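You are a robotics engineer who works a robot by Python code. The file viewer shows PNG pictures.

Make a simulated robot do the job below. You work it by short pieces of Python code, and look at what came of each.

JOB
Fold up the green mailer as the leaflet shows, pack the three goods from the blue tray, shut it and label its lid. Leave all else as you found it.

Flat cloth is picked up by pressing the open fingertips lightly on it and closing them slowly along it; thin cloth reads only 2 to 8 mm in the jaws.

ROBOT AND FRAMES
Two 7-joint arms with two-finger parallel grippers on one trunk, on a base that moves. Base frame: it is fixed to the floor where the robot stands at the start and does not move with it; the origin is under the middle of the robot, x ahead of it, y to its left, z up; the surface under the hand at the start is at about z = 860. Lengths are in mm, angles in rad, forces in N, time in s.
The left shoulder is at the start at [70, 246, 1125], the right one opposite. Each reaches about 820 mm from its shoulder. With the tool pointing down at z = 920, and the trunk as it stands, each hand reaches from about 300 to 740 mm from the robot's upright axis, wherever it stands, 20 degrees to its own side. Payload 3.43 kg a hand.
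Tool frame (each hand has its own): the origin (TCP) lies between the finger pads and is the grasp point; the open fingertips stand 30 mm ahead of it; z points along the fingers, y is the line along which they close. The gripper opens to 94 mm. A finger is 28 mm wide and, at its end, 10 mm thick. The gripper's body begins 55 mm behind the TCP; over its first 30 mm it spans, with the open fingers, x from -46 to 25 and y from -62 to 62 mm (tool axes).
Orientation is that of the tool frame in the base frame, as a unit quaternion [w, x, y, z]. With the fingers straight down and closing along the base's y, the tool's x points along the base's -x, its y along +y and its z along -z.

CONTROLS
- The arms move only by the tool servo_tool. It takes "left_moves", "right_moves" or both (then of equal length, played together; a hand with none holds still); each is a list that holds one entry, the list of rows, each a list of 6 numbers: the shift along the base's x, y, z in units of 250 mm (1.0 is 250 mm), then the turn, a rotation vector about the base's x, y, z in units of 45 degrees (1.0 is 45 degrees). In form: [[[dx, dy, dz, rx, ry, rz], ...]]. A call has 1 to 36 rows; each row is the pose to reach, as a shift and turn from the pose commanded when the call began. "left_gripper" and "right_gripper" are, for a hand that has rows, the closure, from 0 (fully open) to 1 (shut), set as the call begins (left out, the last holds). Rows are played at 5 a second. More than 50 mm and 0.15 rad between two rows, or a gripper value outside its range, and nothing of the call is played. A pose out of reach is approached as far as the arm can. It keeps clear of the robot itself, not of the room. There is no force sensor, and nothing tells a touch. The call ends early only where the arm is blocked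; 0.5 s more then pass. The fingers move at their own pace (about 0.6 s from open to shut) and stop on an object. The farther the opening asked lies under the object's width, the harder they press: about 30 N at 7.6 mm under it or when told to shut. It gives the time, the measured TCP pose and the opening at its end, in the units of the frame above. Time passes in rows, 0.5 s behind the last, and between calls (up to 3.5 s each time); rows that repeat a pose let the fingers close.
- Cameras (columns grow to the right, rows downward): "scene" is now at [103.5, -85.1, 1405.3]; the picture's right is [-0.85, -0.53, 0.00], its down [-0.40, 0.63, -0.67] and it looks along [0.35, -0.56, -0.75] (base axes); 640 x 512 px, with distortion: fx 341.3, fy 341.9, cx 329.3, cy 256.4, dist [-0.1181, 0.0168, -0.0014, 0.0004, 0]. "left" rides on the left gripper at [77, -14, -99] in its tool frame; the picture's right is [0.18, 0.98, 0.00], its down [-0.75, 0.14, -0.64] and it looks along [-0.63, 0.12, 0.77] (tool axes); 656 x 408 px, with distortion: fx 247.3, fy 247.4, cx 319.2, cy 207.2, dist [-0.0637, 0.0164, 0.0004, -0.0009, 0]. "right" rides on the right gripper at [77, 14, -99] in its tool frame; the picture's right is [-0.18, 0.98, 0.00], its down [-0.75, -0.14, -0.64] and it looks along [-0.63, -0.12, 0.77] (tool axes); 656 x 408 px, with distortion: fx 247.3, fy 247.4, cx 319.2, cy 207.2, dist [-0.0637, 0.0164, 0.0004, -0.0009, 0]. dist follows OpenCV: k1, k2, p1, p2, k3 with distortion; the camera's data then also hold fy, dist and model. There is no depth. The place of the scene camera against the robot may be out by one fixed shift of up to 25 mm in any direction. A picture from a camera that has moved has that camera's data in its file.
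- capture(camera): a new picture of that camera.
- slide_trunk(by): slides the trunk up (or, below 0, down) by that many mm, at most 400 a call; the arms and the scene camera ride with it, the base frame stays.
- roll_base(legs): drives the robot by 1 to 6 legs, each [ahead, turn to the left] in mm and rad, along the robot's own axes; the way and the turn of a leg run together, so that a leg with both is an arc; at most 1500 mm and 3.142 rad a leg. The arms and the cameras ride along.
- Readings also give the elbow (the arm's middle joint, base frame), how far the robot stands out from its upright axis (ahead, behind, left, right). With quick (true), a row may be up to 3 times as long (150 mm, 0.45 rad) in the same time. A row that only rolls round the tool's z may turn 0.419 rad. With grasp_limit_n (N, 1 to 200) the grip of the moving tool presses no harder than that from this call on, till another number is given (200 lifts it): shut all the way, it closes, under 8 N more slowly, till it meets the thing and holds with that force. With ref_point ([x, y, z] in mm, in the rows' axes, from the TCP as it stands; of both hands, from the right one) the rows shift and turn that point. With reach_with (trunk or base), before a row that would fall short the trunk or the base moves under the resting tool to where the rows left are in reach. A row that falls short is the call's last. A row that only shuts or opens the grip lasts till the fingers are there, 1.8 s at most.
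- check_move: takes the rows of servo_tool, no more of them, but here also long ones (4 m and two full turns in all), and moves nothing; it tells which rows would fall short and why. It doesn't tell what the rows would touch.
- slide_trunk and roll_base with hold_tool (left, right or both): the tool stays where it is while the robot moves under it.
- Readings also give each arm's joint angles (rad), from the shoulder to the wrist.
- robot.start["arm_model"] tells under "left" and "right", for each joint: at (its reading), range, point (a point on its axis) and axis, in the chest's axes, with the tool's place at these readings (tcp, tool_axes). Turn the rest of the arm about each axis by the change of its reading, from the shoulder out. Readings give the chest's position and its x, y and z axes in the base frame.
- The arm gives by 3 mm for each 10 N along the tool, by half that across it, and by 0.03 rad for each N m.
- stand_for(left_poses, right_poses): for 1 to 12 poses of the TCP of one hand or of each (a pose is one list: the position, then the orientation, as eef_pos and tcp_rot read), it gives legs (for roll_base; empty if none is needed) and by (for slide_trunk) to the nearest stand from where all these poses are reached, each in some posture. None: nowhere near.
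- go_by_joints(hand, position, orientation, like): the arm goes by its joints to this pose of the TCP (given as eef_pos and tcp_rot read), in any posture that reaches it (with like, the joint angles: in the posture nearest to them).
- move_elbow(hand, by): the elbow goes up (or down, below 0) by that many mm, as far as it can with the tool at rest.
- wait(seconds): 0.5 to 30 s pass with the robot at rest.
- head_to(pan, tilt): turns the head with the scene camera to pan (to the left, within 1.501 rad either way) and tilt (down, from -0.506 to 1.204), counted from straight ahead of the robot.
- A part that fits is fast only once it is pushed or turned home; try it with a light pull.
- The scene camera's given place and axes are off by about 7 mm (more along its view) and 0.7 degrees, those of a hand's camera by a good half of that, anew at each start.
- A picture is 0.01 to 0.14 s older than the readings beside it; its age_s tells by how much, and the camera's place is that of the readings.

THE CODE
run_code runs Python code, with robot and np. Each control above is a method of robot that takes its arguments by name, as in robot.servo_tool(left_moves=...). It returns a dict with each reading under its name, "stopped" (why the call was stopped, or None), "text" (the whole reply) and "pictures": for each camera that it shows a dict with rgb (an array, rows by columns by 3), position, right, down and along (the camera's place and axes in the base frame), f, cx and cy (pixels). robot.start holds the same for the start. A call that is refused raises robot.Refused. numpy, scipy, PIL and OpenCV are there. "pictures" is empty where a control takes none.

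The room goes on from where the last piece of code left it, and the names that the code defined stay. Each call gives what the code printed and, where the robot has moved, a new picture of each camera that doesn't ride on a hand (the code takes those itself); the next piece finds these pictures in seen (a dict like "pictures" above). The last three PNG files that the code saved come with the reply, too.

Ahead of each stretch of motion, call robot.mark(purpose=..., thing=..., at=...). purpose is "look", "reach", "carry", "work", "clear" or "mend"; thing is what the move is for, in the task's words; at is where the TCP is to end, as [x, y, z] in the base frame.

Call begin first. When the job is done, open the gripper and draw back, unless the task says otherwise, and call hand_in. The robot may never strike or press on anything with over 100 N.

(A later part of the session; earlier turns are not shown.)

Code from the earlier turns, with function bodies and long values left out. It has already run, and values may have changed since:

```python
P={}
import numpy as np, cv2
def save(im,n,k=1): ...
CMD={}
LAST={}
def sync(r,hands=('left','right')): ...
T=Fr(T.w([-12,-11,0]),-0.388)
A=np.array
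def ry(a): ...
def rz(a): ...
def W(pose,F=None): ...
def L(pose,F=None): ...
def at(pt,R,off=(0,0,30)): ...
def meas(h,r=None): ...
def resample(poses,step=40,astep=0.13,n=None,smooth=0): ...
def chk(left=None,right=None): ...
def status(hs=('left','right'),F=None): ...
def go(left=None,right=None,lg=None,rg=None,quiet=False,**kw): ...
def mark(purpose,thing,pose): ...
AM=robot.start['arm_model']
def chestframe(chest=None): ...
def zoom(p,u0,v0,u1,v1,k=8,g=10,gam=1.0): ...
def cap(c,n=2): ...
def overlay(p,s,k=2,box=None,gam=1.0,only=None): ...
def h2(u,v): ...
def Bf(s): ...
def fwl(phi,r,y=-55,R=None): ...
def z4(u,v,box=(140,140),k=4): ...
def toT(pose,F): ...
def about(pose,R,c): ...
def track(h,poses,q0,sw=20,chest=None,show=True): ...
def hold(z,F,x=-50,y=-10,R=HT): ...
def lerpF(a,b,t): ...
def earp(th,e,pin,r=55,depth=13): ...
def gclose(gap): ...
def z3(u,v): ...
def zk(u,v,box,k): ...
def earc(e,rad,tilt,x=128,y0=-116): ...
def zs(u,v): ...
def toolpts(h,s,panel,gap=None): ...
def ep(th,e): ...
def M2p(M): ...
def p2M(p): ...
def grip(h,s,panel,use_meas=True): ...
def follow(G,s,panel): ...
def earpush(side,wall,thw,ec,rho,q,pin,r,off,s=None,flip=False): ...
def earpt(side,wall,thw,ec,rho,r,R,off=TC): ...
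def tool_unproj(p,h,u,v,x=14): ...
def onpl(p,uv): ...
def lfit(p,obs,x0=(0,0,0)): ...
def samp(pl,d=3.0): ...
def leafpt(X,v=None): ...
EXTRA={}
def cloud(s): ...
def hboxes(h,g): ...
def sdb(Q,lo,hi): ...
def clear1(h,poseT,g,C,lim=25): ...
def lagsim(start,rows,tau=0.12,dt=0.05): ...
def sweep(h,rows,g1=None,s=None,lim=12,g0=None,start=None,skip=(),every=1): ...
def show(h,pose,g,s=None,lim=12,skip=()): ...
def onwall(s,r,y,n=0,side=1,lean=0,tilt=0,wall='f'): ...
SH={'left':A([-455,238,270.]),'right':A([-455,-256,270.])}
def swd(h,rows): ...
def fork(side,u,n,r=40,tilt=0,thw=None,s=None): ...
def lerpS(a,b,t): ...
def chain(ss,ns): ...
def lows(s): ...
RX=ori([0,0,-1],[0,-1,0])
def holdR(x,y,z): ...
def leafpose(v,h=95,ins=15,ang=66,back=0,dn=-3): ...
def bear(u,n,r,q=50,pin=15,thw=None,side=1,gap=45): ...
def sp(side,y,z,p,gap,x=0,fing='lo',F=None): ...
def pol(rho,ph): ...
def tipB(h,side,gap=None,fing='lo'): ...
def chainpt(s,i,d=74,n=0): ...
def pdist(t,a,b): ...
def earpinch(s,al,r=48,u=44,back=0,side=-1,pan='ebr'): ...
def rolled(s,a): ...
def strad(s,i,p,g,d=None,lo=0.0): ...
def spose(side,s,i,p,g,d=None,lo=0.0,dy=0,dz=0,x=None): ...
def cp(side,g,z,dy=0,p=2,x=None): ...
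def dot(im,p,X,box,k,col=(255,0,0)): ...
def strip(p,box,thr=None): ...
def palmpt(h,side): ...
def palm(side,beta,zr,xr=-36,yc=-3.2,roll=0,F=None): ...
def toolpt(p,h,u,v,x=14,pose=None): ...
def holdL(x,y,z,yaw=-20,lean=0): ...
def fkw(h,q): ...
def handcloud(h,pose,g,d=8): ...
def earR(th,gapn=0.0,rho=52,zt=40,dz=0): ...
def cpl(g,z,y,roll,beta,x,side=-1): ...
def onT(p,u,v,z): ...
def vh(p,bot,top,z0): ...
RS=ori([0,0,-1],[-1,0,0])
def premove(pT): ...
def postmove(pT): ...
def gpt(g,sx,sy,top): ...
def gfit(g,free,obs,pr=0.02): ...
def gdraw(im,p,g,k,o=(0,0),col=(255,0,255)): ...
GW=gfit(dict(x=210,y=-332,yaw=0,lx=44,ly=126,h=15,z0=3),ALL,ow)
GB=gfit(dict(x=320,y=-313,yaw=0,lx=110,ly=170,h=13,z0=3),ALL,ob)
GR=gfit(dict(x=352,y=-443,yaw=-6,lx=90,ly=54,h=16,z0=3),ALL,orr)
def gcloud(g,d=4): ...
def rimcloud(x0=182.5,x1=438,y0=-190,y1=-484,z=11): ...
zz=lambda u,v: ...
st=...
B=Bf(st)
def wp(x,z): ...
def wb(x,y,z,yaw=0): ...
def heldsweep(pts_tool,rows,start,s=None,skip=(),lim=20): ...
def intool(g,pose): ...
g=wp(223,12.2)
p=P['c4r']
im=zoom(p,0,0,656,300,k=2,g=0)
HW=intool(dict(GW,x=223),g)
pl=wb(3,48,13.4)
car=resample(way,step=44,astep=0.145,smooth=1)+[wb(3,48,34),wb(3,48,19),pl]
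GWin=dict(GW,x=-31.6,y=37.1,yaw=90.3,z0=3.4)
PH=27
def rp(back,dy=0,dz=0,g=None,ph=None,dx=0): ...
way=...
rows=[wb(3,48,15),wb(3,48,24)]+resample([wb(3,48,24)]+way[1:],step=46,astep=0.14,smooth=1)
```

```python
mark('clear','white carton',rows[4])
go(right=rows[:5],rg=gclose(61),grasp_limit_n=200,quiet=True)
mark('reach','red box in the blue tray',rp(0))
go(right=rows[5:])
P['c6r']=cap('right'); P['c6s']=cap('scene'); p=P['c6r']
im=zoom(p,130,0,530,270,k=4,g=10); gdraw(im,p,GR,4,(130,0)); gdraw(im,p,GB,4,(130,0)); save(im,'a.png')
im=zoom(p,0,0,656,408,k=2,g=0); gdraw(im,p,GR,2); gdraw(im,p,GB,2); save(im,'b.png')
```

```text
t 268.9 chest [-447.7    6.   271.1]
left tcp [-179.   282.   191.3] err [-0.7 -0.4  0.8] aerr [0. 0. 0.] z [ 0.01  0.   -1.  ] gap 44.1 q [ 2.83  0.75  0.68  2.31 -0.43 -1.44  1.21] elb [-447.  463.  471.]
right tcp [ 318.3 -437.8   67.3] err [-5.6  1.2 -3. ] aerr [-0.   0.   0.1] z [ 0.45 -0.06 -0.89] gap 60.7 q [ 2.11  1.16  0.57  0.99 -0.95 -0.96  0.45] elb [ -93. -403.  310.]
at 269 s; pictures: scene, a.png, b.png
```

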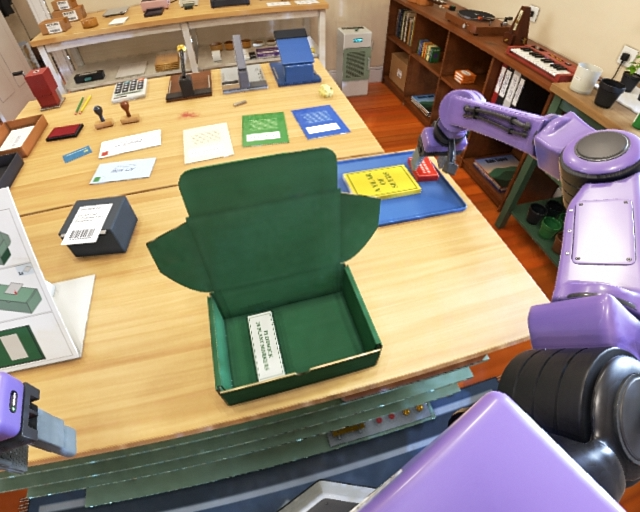

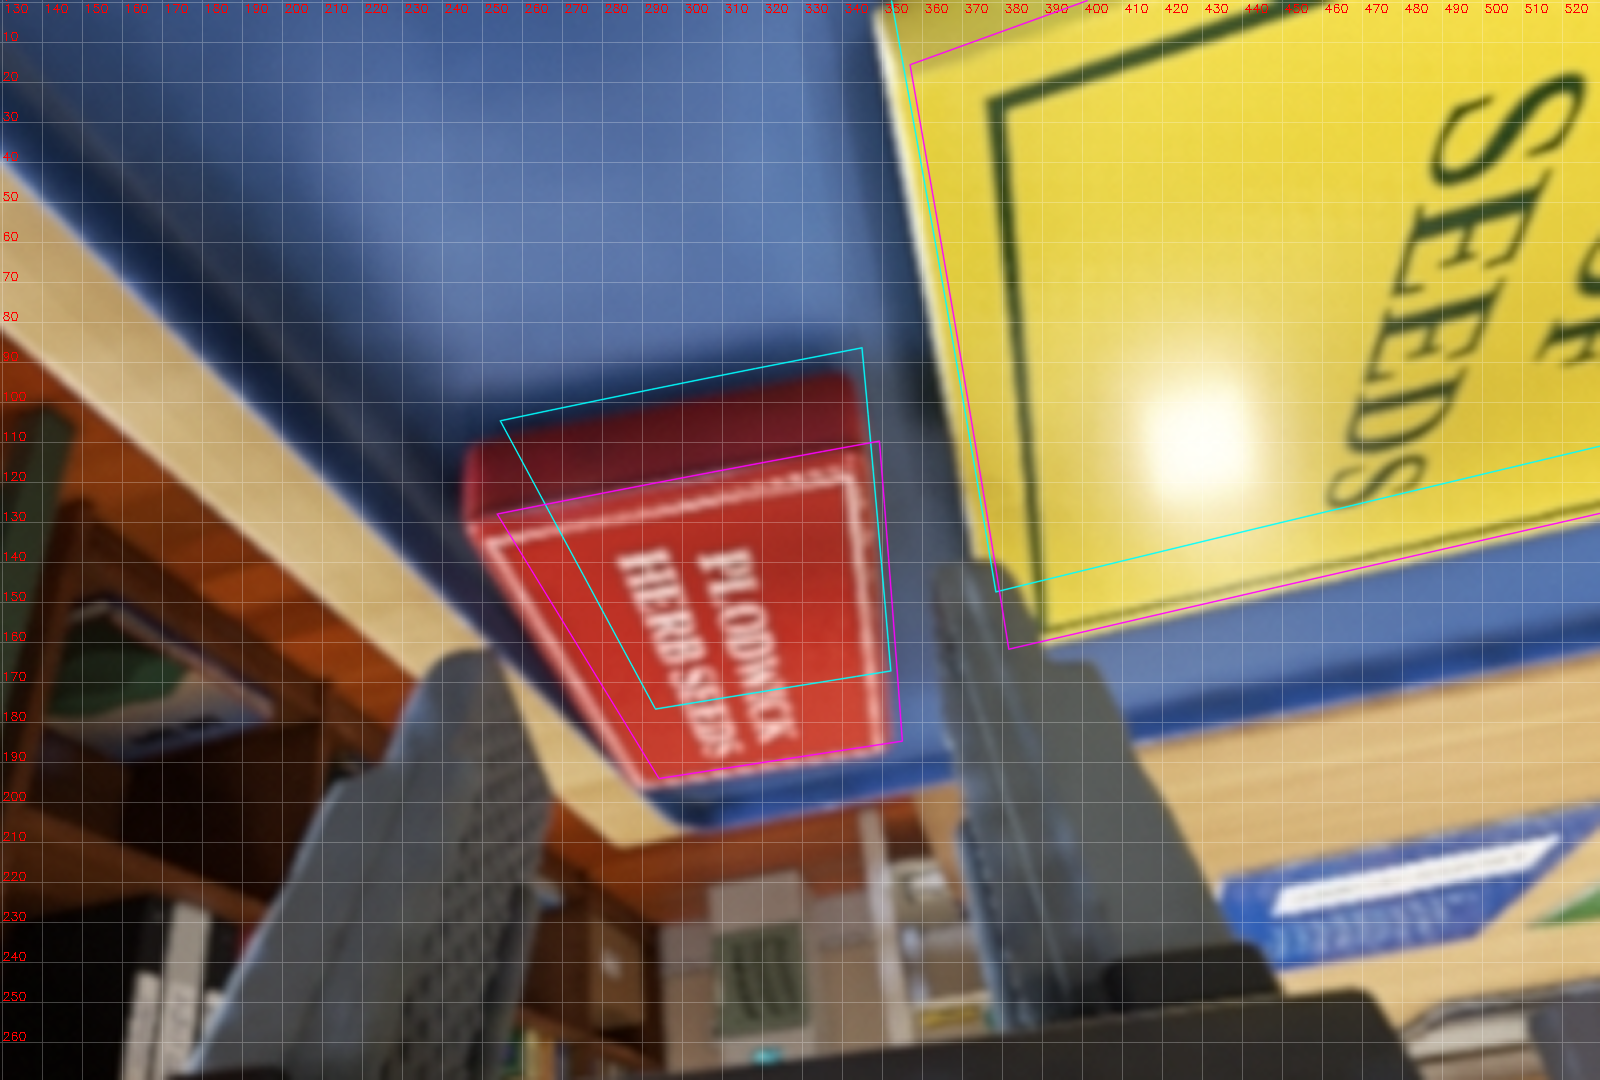

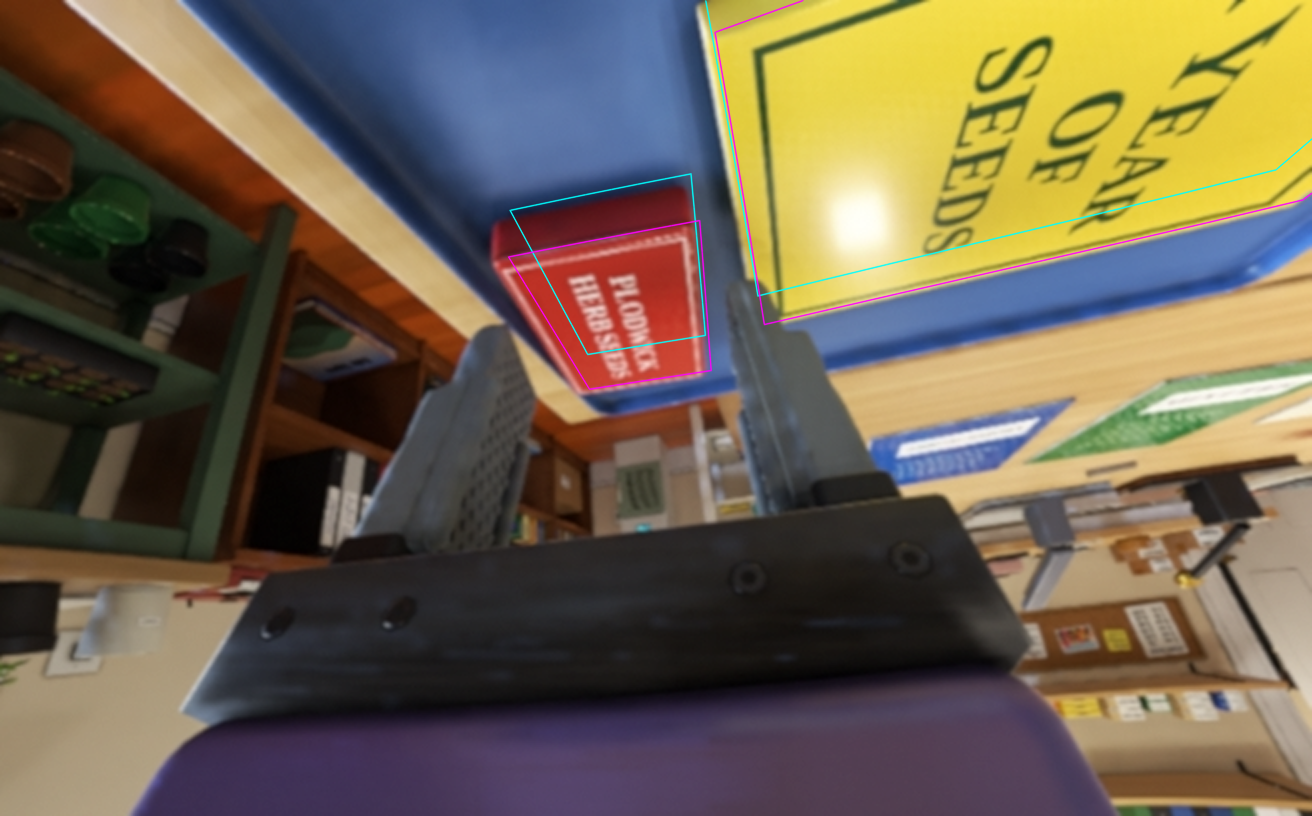

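```python
r=robot.capture(camera='right'); print([k for k in r.keys()]); 
if 'right_eef_pos' in r: LAST.update({k:v for k,v in r.items() if k!='pictures'}); status(('right',))
p=P['c6r']; c4=P['c4r']
orr=[(p,(-1,-1,0),(246.5,110),1),(p,(-1,1,0),(342,90.5),1),(p,(-1,-1,1),(245.5,131),1),(p,(-1,1,1),(346.5,112.5),1),(p,(1,-1,1),(289.5,197.5),1),(p,(1,1,1),(352.5,187.5),1),
     (c4,(-1,1,1),h2(124,135),.5),(c4,(-1,1,0),h2(178,122),.5)]
GR=gfit(GR,['x','y','yaw','lx','ly','h'],orr,pr=0.1)
print('book right edge',[onT(p,*q,16.2).round(1) for q in ((352.5,17.5),(373.5,137))],[onT(p,*q,2.8).round(1) for q in ((347.5,3),(358,62))],'far corner line',[onT(p,*q,16.2).round(1) for q in ((391,161),(530,130))])
for z in (11,12.5):
    print('rim outer top',[onT(p,*q,z).round(1) for q in ((130,36),(190,98),(250,160))],'inner top',[onT(p,*q,z).round(1) for q in ((130,26),(190,90),(240,143))])
print('floor edge',[onT(p,*q,3).round(1) for q in ((150,18),(200,76),(240,122))])
save(zoom(p,120,0,300,210,k=6,g=10,gam=0.55),'a.png')
```

```text
['stopped', 'text', 'taken', 'pictures']
{'x': 357.5, 'y': -447.4, 'yaw': -8.4, 'lx': 92.8, 'ly': 58.3, 'h': 16.3, 'z0': 3.2} res [-0.  -1.   1.8 -0.8 -0.1 -0.5  1.2 -1.2 -0.1 -0.3  1.2  0.1 -2.4 -1.7
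 -1.9 -1.7]
book right edge [array([ 271.5, -400.2,   16.2]), array([ 348.3, -400.8,   16.2])] [array([ 273.1, -400.5,    2.8]), array([ 301.6, -401.1,    2.8])] far corner line [array([ 383.3, -391.1,   16.2]), array([ 384. , -294. ,   16.2])]
rim outer top [array([ 248.6, -485.7,   11. ]), array([ 282.6, -487.1,   11. ]), array([ 344.3, -489.8,   11. ])] inner top [array([ 245.9, -482.2,   11. ]), array([ 278.7, -483.5,   11. ]), array([ 324.7, -485.1,   11. ])]
rim outer top [array([ 248. , -484.5,   12.5]), array([ 281.6, -486. ,   12.5]), array([ 342.5, -488.6,   12.5])] inner top [array([ 245.4, -481.1,   12.5]), array([ 277.7, -482.4,   12.5]), array([ 323.1, -483.9,   12.5])]
floor edge [array([ 249.2, -478. ,    3. ]), array([ 278.8, -478.7,    3. ]), array([ 315.3, -479.3,    3. ])]
at 269 s; pictures: a.png
```

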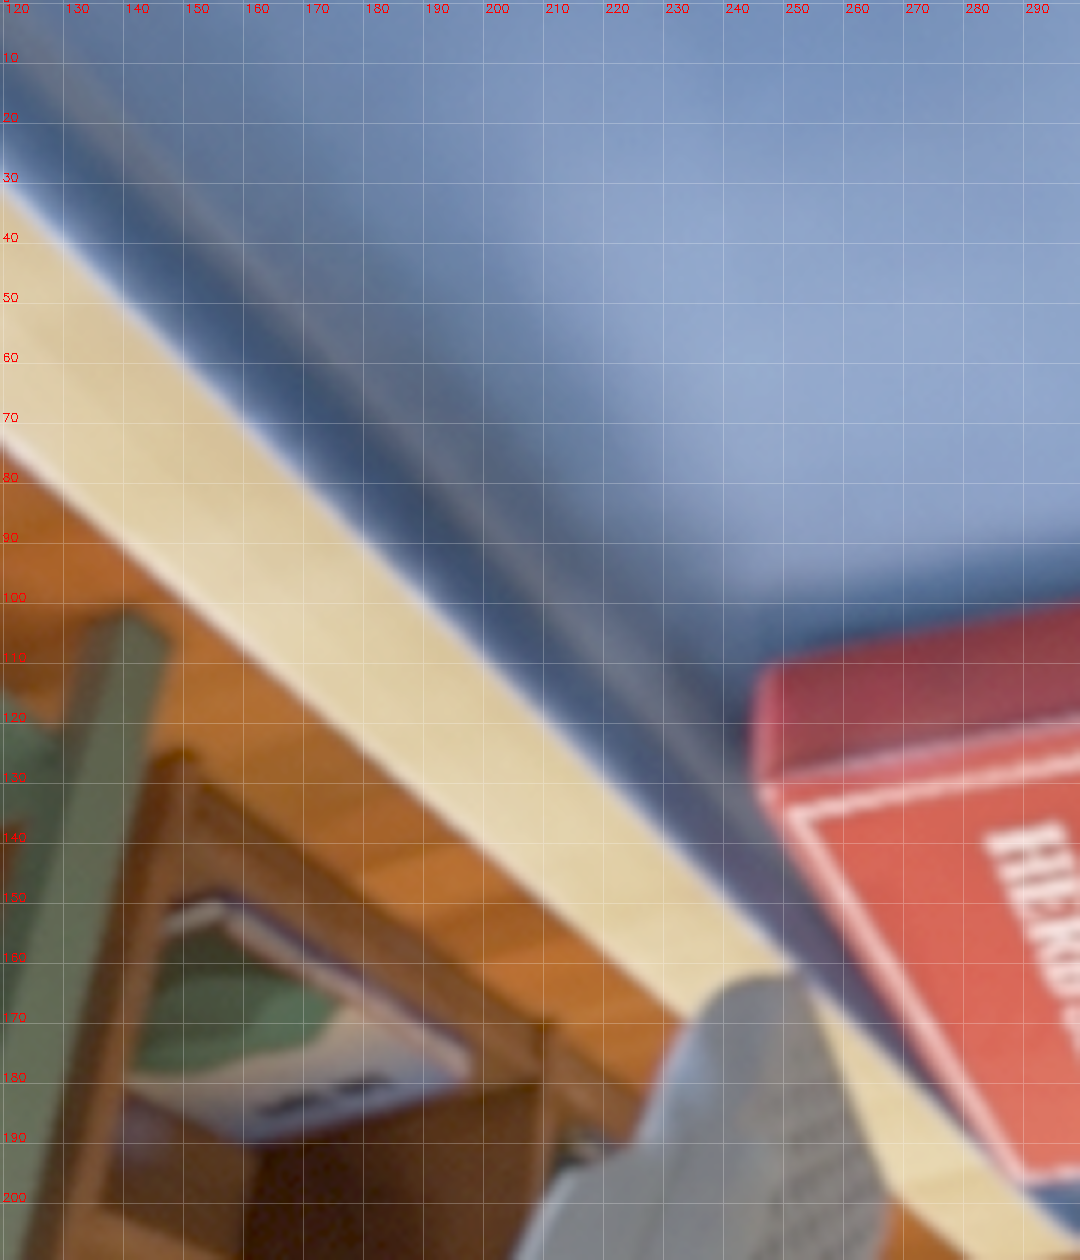

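```python
sync(LAST,['right']); GB.update(x=327.5,y=-315.5)
EXTRA.update(rim=rimcloud(186.5,442,-192,-487,12),book=gcloud(GB),red=gcloud(GR))
gp=rp(0,dy=0.8,dz=6.1,dx=5)
rows=[rp(18,dy=0.8,dz=6.1,dx=5),rp(5,dy=0.8,dz=6.1,dx=5),gp]
show('right',gp,65,lim=12); chk(right=rows)
go(right=rows,rg=gclose(65))
P['c7r']=cap('right'); p=P['c7r']
im=zoom(p,170,40,470,270,k=5,g=10); gdraw(im,p,GR,5,(170,40)); save(im,'a.png')
```

```text
f-/rim 0.8, f-/red 2.5, f+/book 2.9, f+/red 4.1, f+/table 11.1, f-/table 11.1
every row is in reach
t 270.1 chest [-448.1    6.2  271.1]
left tcp [-179.3  282.1  191.4] err [-1.1 -0.3  0.9] aerr [0. 0. 0.] z [ 0.01  0.   -1.  ] gap 44.1 q [ 2.83  0.75  0.68  2.31 -0.44 -1.44  1.21] elb [-447.  463.  471.]
right tcp [ 350.7 -448.5   44.4] err [ 1.6 -3.1  0.1] aerr [-0.   0.  -0.1] z [ 0.45 -0.07 -0.89] gap 64.8 q [ 1.78  0.99  0.71  0.62 -0.67 -0.97  0.24] elb [ -56. -358.  278.]
at 270 s; pictures: scene, a.png
```

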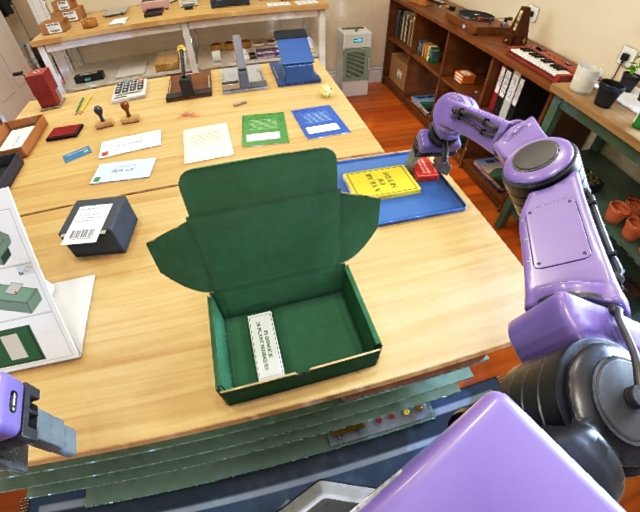

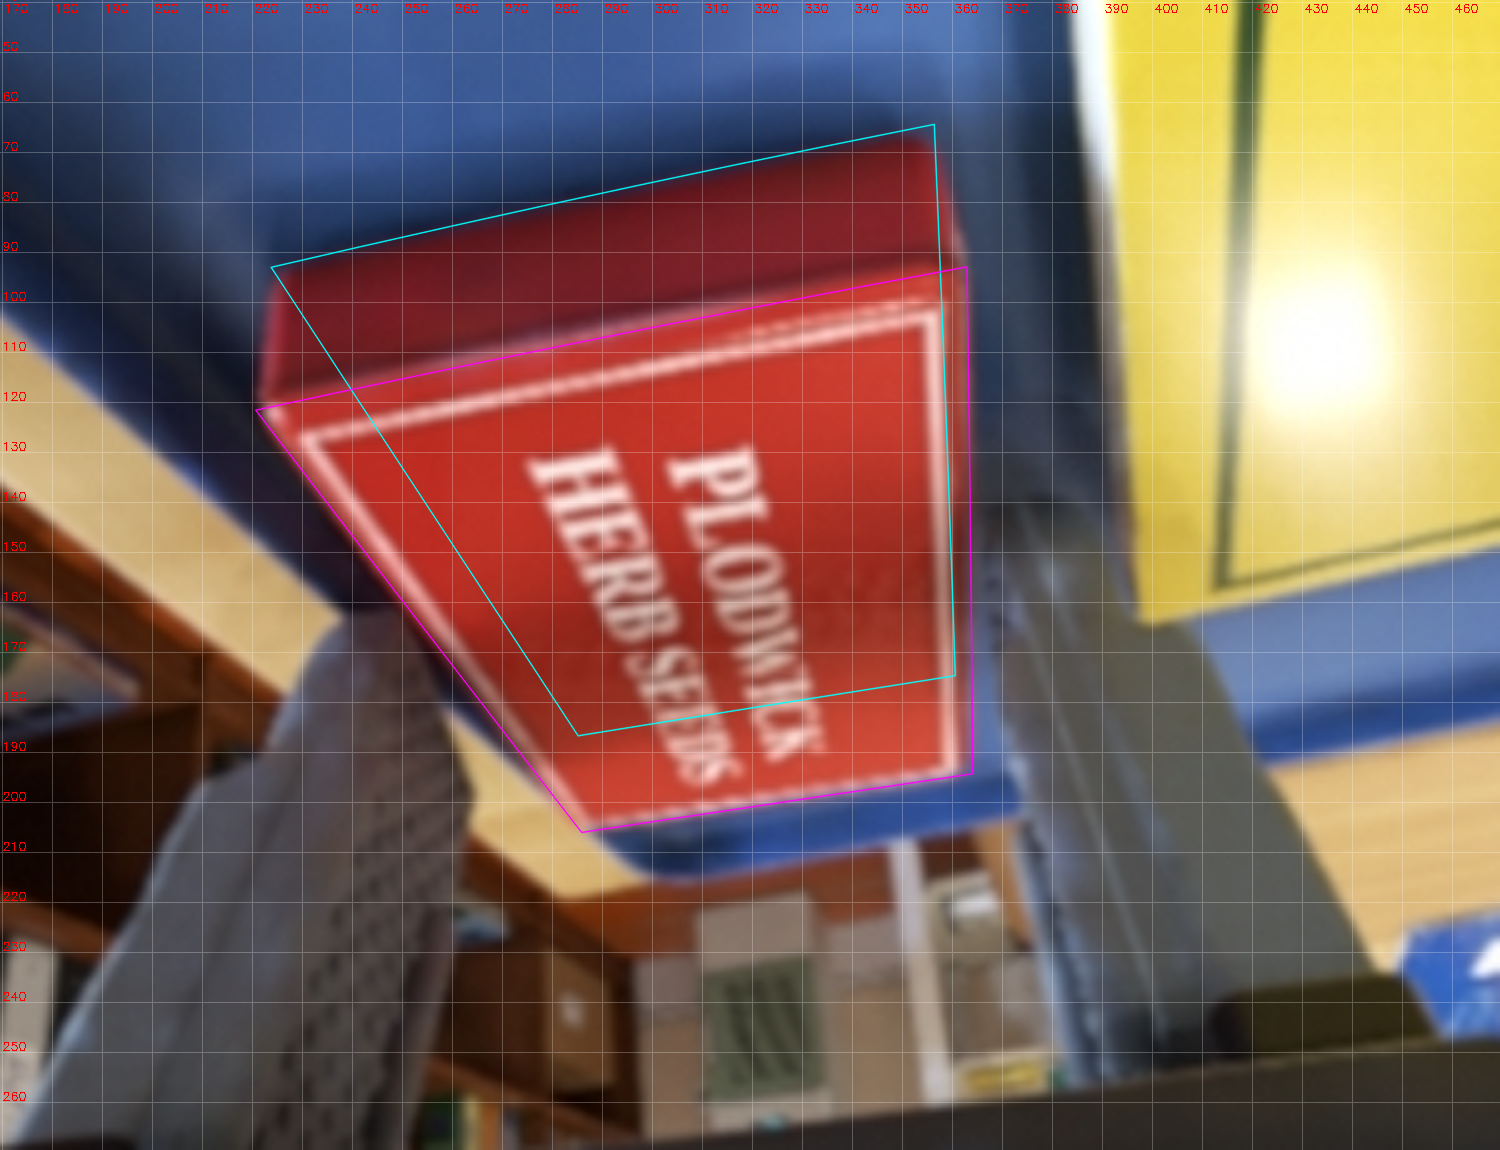

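```python
g2=rp(0,dy=3.5,dz=5.6,dx=5)
go(right=[g2,g2],rg=1.0,grasp_limit_n=25)
gm=meas('right'); GRh=dict(GR); m=L(gm); tipc=m[0]+m[1].apply([0,0,30]); print(tipc.round(1))
off=rz(GR['yaw']).inv().apply(tipc-[GR['x'],GR['y'],0]); GRh['x'],GRh['y']=(A([GR['x'],GR['y'],0])+rz(GR['yaw']).apply([0,off[1],0]))[:2]
HR=intool(GRh,gm)
up=[(g2[0]+T.w(d)-T.w([0,0,0]),g2[1]) for d in ([-2,1,8],[-14,4,30],[-45,12,55])]
mark('carry','red box',up[-1])
go(right=up)
P['c8r']=cap('right'); save(np.hstack([zoom(P[k],170,40,470,270,k=3,g=10) for k in ('c7r','c8r')]),'a.png')
```

```text
t 270.7 chest [-449.8    5.8  271.2]
left tcp [-179.6  282.1  191.5] err [-1.4 -0.3  1. ] aerr [0. 0. 0.] z [ 0.01  0.   -1.  ] gap 44.1 q [ 2.83  0.75  0.68  2.31 -0.44 -1.44  1.21] elb [-447.  463.  471.]
right tcp [ 350.3 -446.2   44.6] err [ 0.8 -3.5  0.8] aerr [ 0.  -0.1 -0.2] z [ 0.45 -0.07 -0.89] gap 57.2 q [ 1.78  0.99  0.71  0.62 -0.67 -0.96  0.24] elb [ -53. -358.  281.]
[ 363.8 -448.3   17.9]
t 272.5 chest [-449.     5.6  271.5]
left tcp [-178.9  282.   191.4] err [-0.7 -0.5  0.9] aerr [0. 0. 0.] z [ 0.01  0.   -1.  ] gap 44.1 q [ 2.83  0.75  0.68  2.32 -0.44 -1.43  1.22] elb [-447.  465.  474.]
right tcp [ 304.7 -433.9   97.6] err [ 0.2 -3.2 -1.2] aerr [ 0.  -0.1 -0.2] z [ 0.45 -0.07 -0.89] gap 57.2 q [ 2.28  1.22  0.54  1.1  -1.04 -1.06  0.56] elb [-107. -416.  320.]
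at 273 s; pictures: scene, a.png
```

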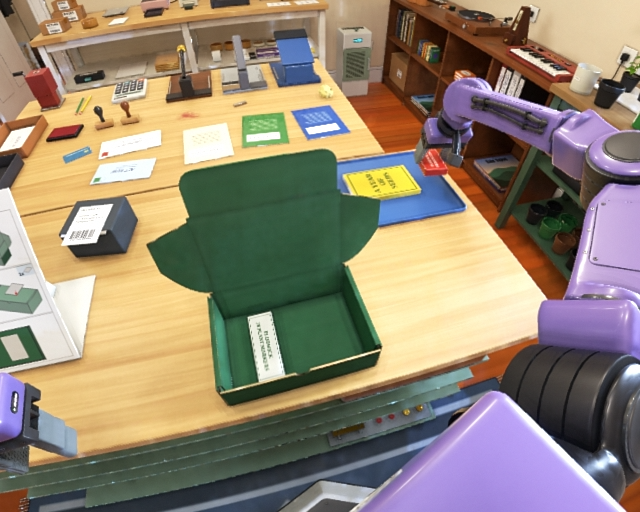

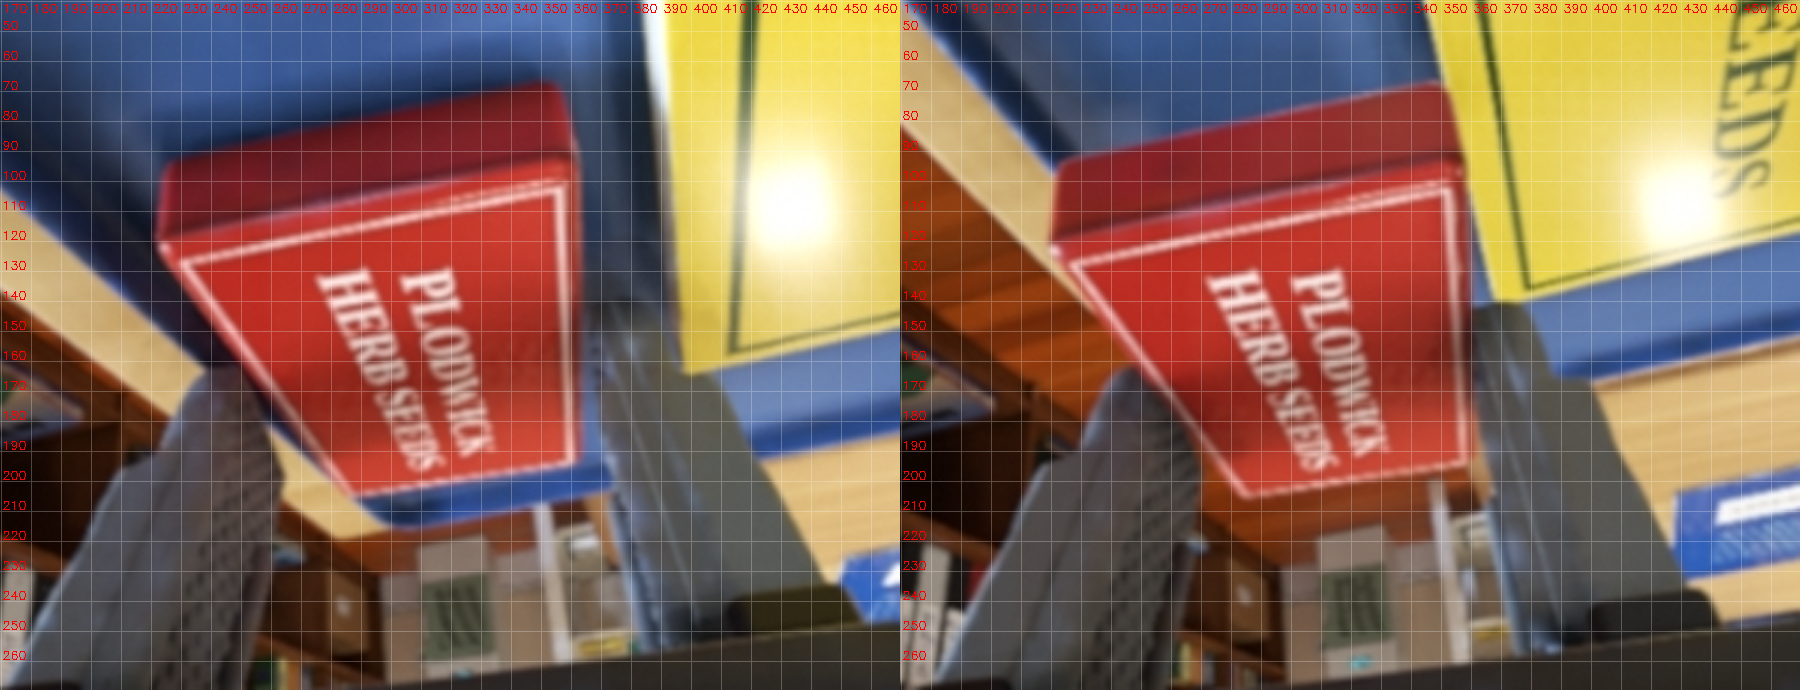

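```python
def shiftcmd(h,d): CMD[h]=(CMD[h][0]+T.w(d)-T.w([0,0,0]),CMD[h][1])
shiftcmd('right',[0.8,-3.2,0]); shiftcmd('left',[-1.1,-0.3,0.9])
c0=A(LAST['chest position'])[2]
r=robot.slide_trunk(by=110); LAST.update(r); print(r['stopped'],r['time_s'],A(r['chest position'])[2]-c0)
for h in CMD: shiftcmd(h,[0,0,110])
status()
cc,CC=chestframe()
for h in SH: SH[h]=T.l(CC@A(AM[h]['point'][1])+cc)
EXTRA.pop('red')
RR=ry(-27)*RS
def rb(x,y,z,ph=27): return W(at([x,y,z],ry(-ph)*RS),B)
pl=rb(27,-42,17.6)
way=[CMD['right'],W(at([150,-370,150],rz(-6)*RR)),W(at([-5,-290,134],RR)),W(at([-22,-185,130],RR)),rb(16,-46,128),rb(24,-42,90),rb(27,-42,55)]
car=resample(way,step=46,astep=0.145,smooth=1)+[rb(27,-42,32),rb(27,-42,21),pl]
heldsweep(HR,car,CMD['right'],lim=25); sweep('right',car,58,lim=20); print(len(car),min(swd('right',car))); chk(right=car)
```

```text
None 274.4 111.59999999999991
left tcp [-177.6  282.1  300. ] err [ 1.8 -0.1 -1.4] aerr [-0.   0.1 -0. ] z [ 0.01  0.   -1.  ] gap 44.1 q [ 2.82  0.75  0.68  2.32 -0.44 -1.43  1.22] elb [-444.  466.  585.]
right tcp [ 306.5 -434.2  207.8] err [ 1.2 -0.3 -1. ] aerr [-0.   0.  -0.1] z [ 0.45 -0.07 -0.89] gap 57.2 q [ 2.28  1.22  0.53  1.1  -1.04 -1.06  0.56] elb [-108. -418.  429.]
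held: base 0.5[21.0], b 11.9[21.0], lid 20.5[15.5]
right 18 rows: cam/f 6.5[21.0], f-/base 9.8[21.0], f+/base 9.8[21.0], body/gr 10.2[21.0], body/ir 10.2[21.0], f+/table 11.3[21.0], f-/table 11.3[21.0], body/efr 14.3[21.0], body/sr 15.4[21.0]
18 187
right hand would fall short: row 8, 9, 10, 11, 12, 13, 14, 15, 16, 17, 18 (row 8: joint 4 at its end (1 is at the shoulder); short by 26.0 mm and 0.017 rad; another posture of the arm reaches the last pose; with reach_with the robot looks for a place from which the rows are in reach)
at 274 s; pictures: scene
```

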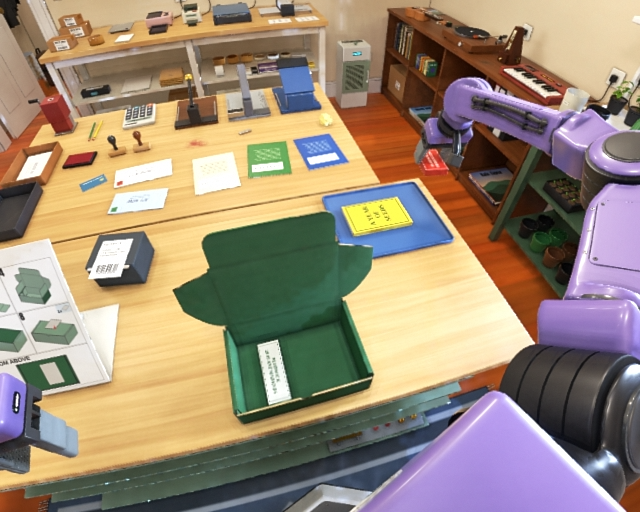

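```python
way=[CMD['right'],W(at([170,-375,165],rz(-6)*ry(-20)*RS)),W(at([10,-305,146],ry(-4)*RS)),W(at([-14,-190,144],ry(0)*RS)),rb(19,-46,138,6),rb(23,-42,96,14),rb(26,-42,52,23)]
car=resample(way,step=46,astep=0.145,smooth=1)+[rb(27,-42,32,26),rb(27,-42,21),pl]
heldsweep(HR,car,CMD['right'],lim=30); sweep('right',car,58,lim=22); print(len(car),swd('right',car)); chk(right=car)
```

```text
held: base 0.5[21.0], b 11.9[21.0], lid 21.1[15.2], gr 26.5[13.5], ir 26.5[13.5], dr 28.1[10.5], sr 28.6[13.3]
right 18 rows: cam/f 6.5[21.0], f-/base 9.8[21.0], f+/base 9.8[21.0], body/gr 10.2[21.0], body/ir 10.2[21.0], f-/table 11.3[21.0], f+/table 11.3[21.0], body/efr 14.3[21.0], body/sr 15.4[21.0]
18 [524, 487, 450, 416, 384, 353, 325, 299, 288, 283, 282, 288, 295, 285, 282, 287, 292, 294]
every row is in reach
at 274 s; pictures: scene
```

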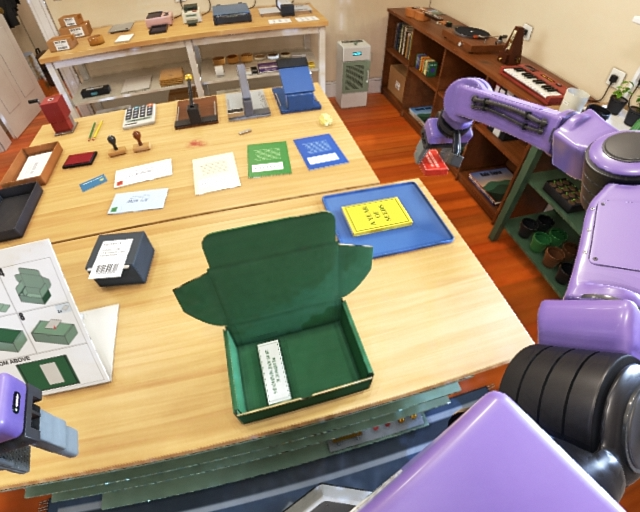

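```python
mark('carry','red box',pl)
go(right=car)
P['c9r']=cap('right'); P['c9s']=cap('scene')
save(overlay(P['c9r'],st,k=2,gam=0.7),'a.png')
```

```text
t 278.4 chest [-449.     5.2  383. ]
left tcp [-179.2  280.9  301. ] err [ 0.1 -1.3 -0.4] aerr [0. 0. 0.] z [ 0.01  0.   -1.  ] gap 44.1 q [ 2.83  0.75  0.68  2.32 -0.44 -1.43  1.22] elb [-444.  466.  585.]
right tcp [-19.3 -52.8  44.7] err [ 0.2 -1.8  0.4] aerr [ 0.3  0.1 -0.1] z [ 0.45  0.01 -0.89] gap 57.2 q [ 1.83  0.81  0.69  2.36 -2.05 -1.4   2.58] elb [ -32. -314.  409.]
at 278 s; pictures: scene, a.png
```

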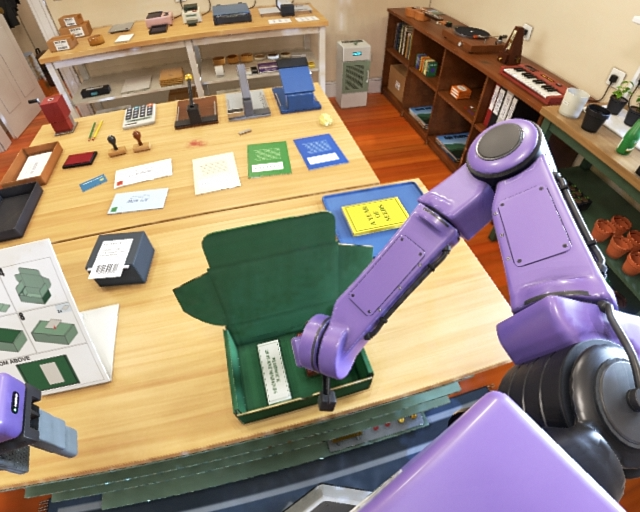

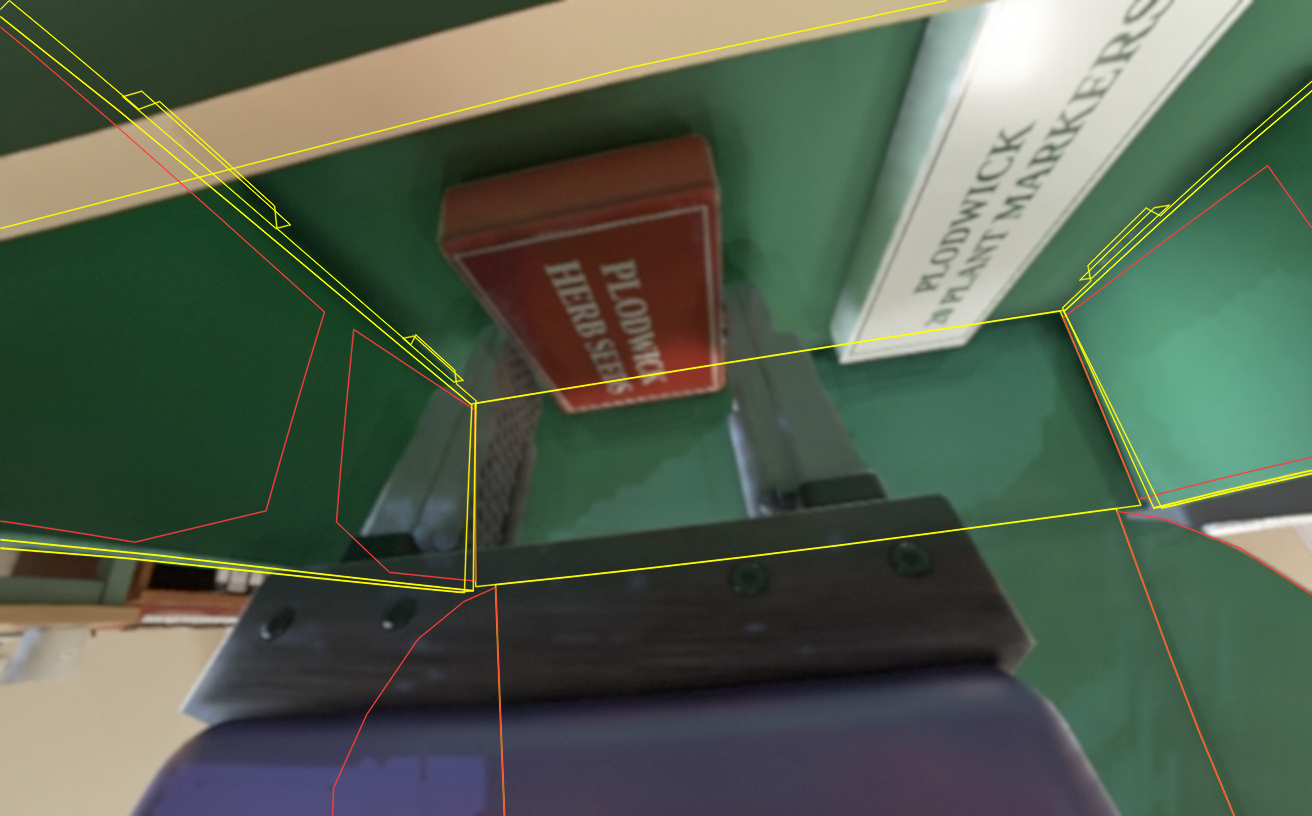

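```python
shiftcmd('right',[0.3,-1.0,0])
GRin=dict(GR,x=B.w([22,-43,0])[0],yaw=0.3,z0=3.4); GRin['x'],GRin['y']=T.l(B.w([22,-43,0]))[:2]; EXTRA['red']=gcloud(GRin)
rows=[rb(27,-42,19),rb(26,-42,30,26),rb(24,-42,62,20),rb(21,-46,100,12),rb(17,-56,135,5)]
sweep('right',rows[1:],72,g0=72,start=rows[0],lim=16); print(swd('right',rows)); chk(right=rows)
mark('clear','red box',rows[-1])
go(right=rows,rg=gclose(72),grasp_limit_n=200)
mark('reach','yellow book in the blue tray',W((A([250,-315,60.]),RS)))
r=robot.roll_base(legs=[[0,float(np.radians(-20.2))]]); LAST.update(r); print(r['stopped'],r['robot x, y, heading'],r['time_s'])
r=robot.head_to(pan=-0.28,tilt=0.92); sync(r); status()
cc,CC=chestframe()
for h in SH: SH[h]=T.l(CC@A(AM[h]['point'][1])+cc)
print(SH, np.degrees(LAST['robot x, y, heading'][2])+22.23)
P['d0s']=cap('scene'); p=P['d0s']
im=overlay(p,st,k=4,box=(160,140,500,420),gam=0.8); gdraw(im,p,GB,4,(160,140)); gdraw(im,p,GRin,4,(160,140)); gdraw(im,p,GWin,4,(160,140)); save(im,'a.png')
```

```text
right 4 rows: f-/red 5.8[0.2], f+/red 7.8[0.8], cam/f 8.0[0.2], body/gr 10.9[0.2], body/ir 10.9[0.2], f+/base 11.4[0.2], f-/base 11.4[0.2], f+/table 12.9[0.2], f-/table 12.9[0.2], body/efr 15.0[0.2], body/sr 15.9[0.2]
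[293, 288, 283, 288, 297]
every row is in reach
t 280.1 chest [-448.     5.8  383. ]
left tcp [-179.1  281.1  300.9] err [ 0.2 -1.  -0.5] aerr [-0.1  0.1 -0. ] z [ 0.01 -0.   -1.  ] gap 44.1 q [ 2.83  0.75  0.68  2.32 -0.44 -1.43  1.22] elb [-444.  466.  585.]
right tcp [-17.7 -65.2 166.9] err [ 0.7 -0.2  2. ] aerr [ 0.   0.1 -0. ] z [ 0.09  0.   -1.  ] gap 71.8 q [ 2.22  1.05  0.81  2.35 -1.15 -1.46  1.96] elb [ -83. -379.  457.]
None [-52.1, -424.8, -0.383] 282.0
left tcp [-102.9  175.2  306.2] err [0. 0. 0.] aerr [0. 0. 0.] z [ 0.01 -0.   -1.  ] gap 44.1 q [ 2.84  0.75  0.68  2.31 -0.42 -1.44  1.21] elb [-293.  438.  586.]
right tcp [ -68.2 -205.5  171.4] err [0. 0. 0.] aerr [0. 0. 0.] z [ 0.08 -0.03 -1.  ] gap 71.8 q [ 2.23  1.06  0.81  2.36 -1.13 -1.46  1.96] elb [-234. -481.  460.]
{'left': array([-381.87321565,  251.28430313,  378.14487891]), 'right': array([-378.18189156, -241.30185695,  378.04988334])} 0.28571644648947014
at 283 s; pictures: scene, a.png
```

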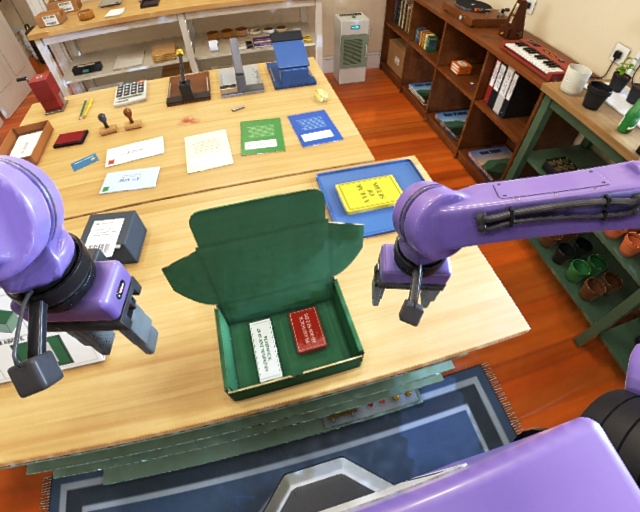

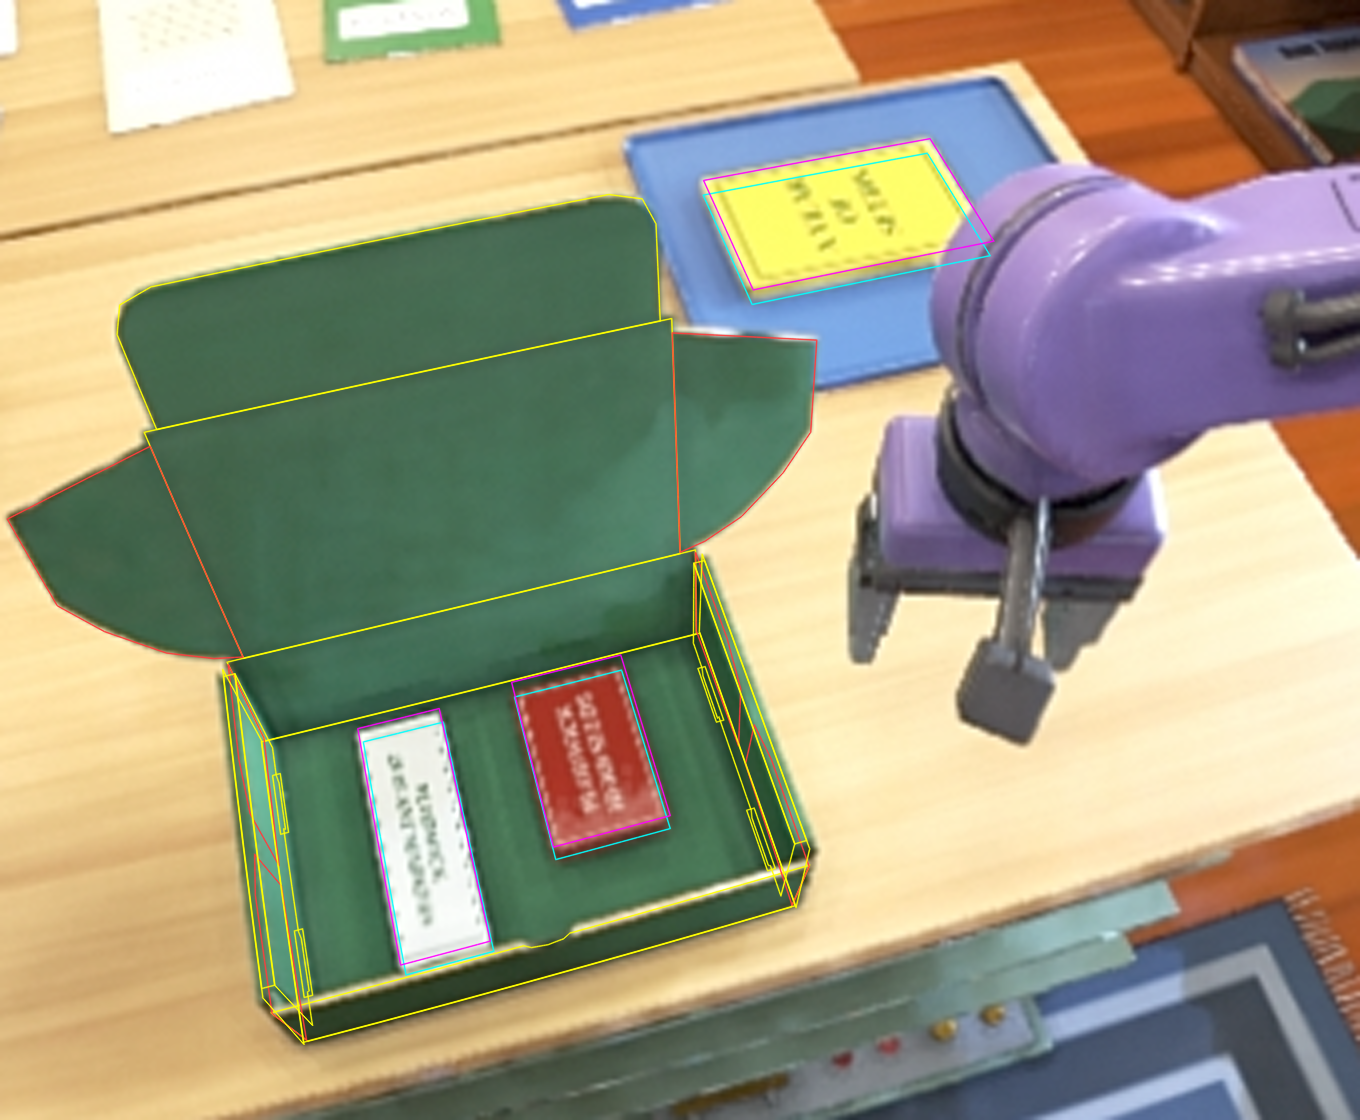

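```python
def kp(x,z,th,y=-315.5,yaw=0): return W(at([x,y,z],rz(yaw)*ry(-(90-th))*RX))
way=[CMD['right'],W(at([-20,-290,128],rz(30)*ry(-3)*RS)),kp(130,100,76,-315,-22),kp(255,52,61),kp(272,26,60)]
rows=resample(way,step=44,astep=0.145,smooth=1)
sweep('right',rows,18,lim=25); print(len(rows),swd('right',rows+[kp(278,10,60)])); chk(right=rows+[kp(278,10,60)])
mark('reach','yellow book in the blue tray',kp(278,10.3,60))
go(right=rows,rg=gclose(18))
P['d1r']=cap('right'); p=P['d1r']
im=zoom(p,0,0,656,300,k=2,g=50); gdraw(im,p,GB,2); save(im,'a.png')
im=zoom(p,220,0,420,260,k=5,g=10); gdraw(im,p,GB,5,(220,0)); save(im,'b.png')
```

```text
right 15 rows: f+/book 11.6[18.0], f-/book 15.8[18.0], f+/table 16.9[18.0]
15 [303, 311, 320, 330, 343, 360, 376, 397, 420, 442, 464, 487, 511, 539, 568, 579]
every row is in reach
t 287.7 chest [-449.     5.4  382.5]
left tcp [-102.6  175.4  306. ] err [ 0.2  0.2 -0.2] aerr [0. 0. 0.] z [ 0.01 -0.   -1.  ] gap 44.1 q [ 2.84  0.75  0.68  2.31 -0.42 -1.44  1.21] elb [-294.  439.  584.]
right tcp [ 256.9 -317.8   53. ] err [-0.1 -2.3  1. ] aerr [-0.1 -0.1 -0.1] z [ 0.5  -0.   -0.87] gap 18.2 q [ 1.52  0.67  1.1   1.07 -1.46 -0.75 -0.82] elb [-135. -399.  355.]
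at 288 s; pictures: scene, a.png, b.png
```

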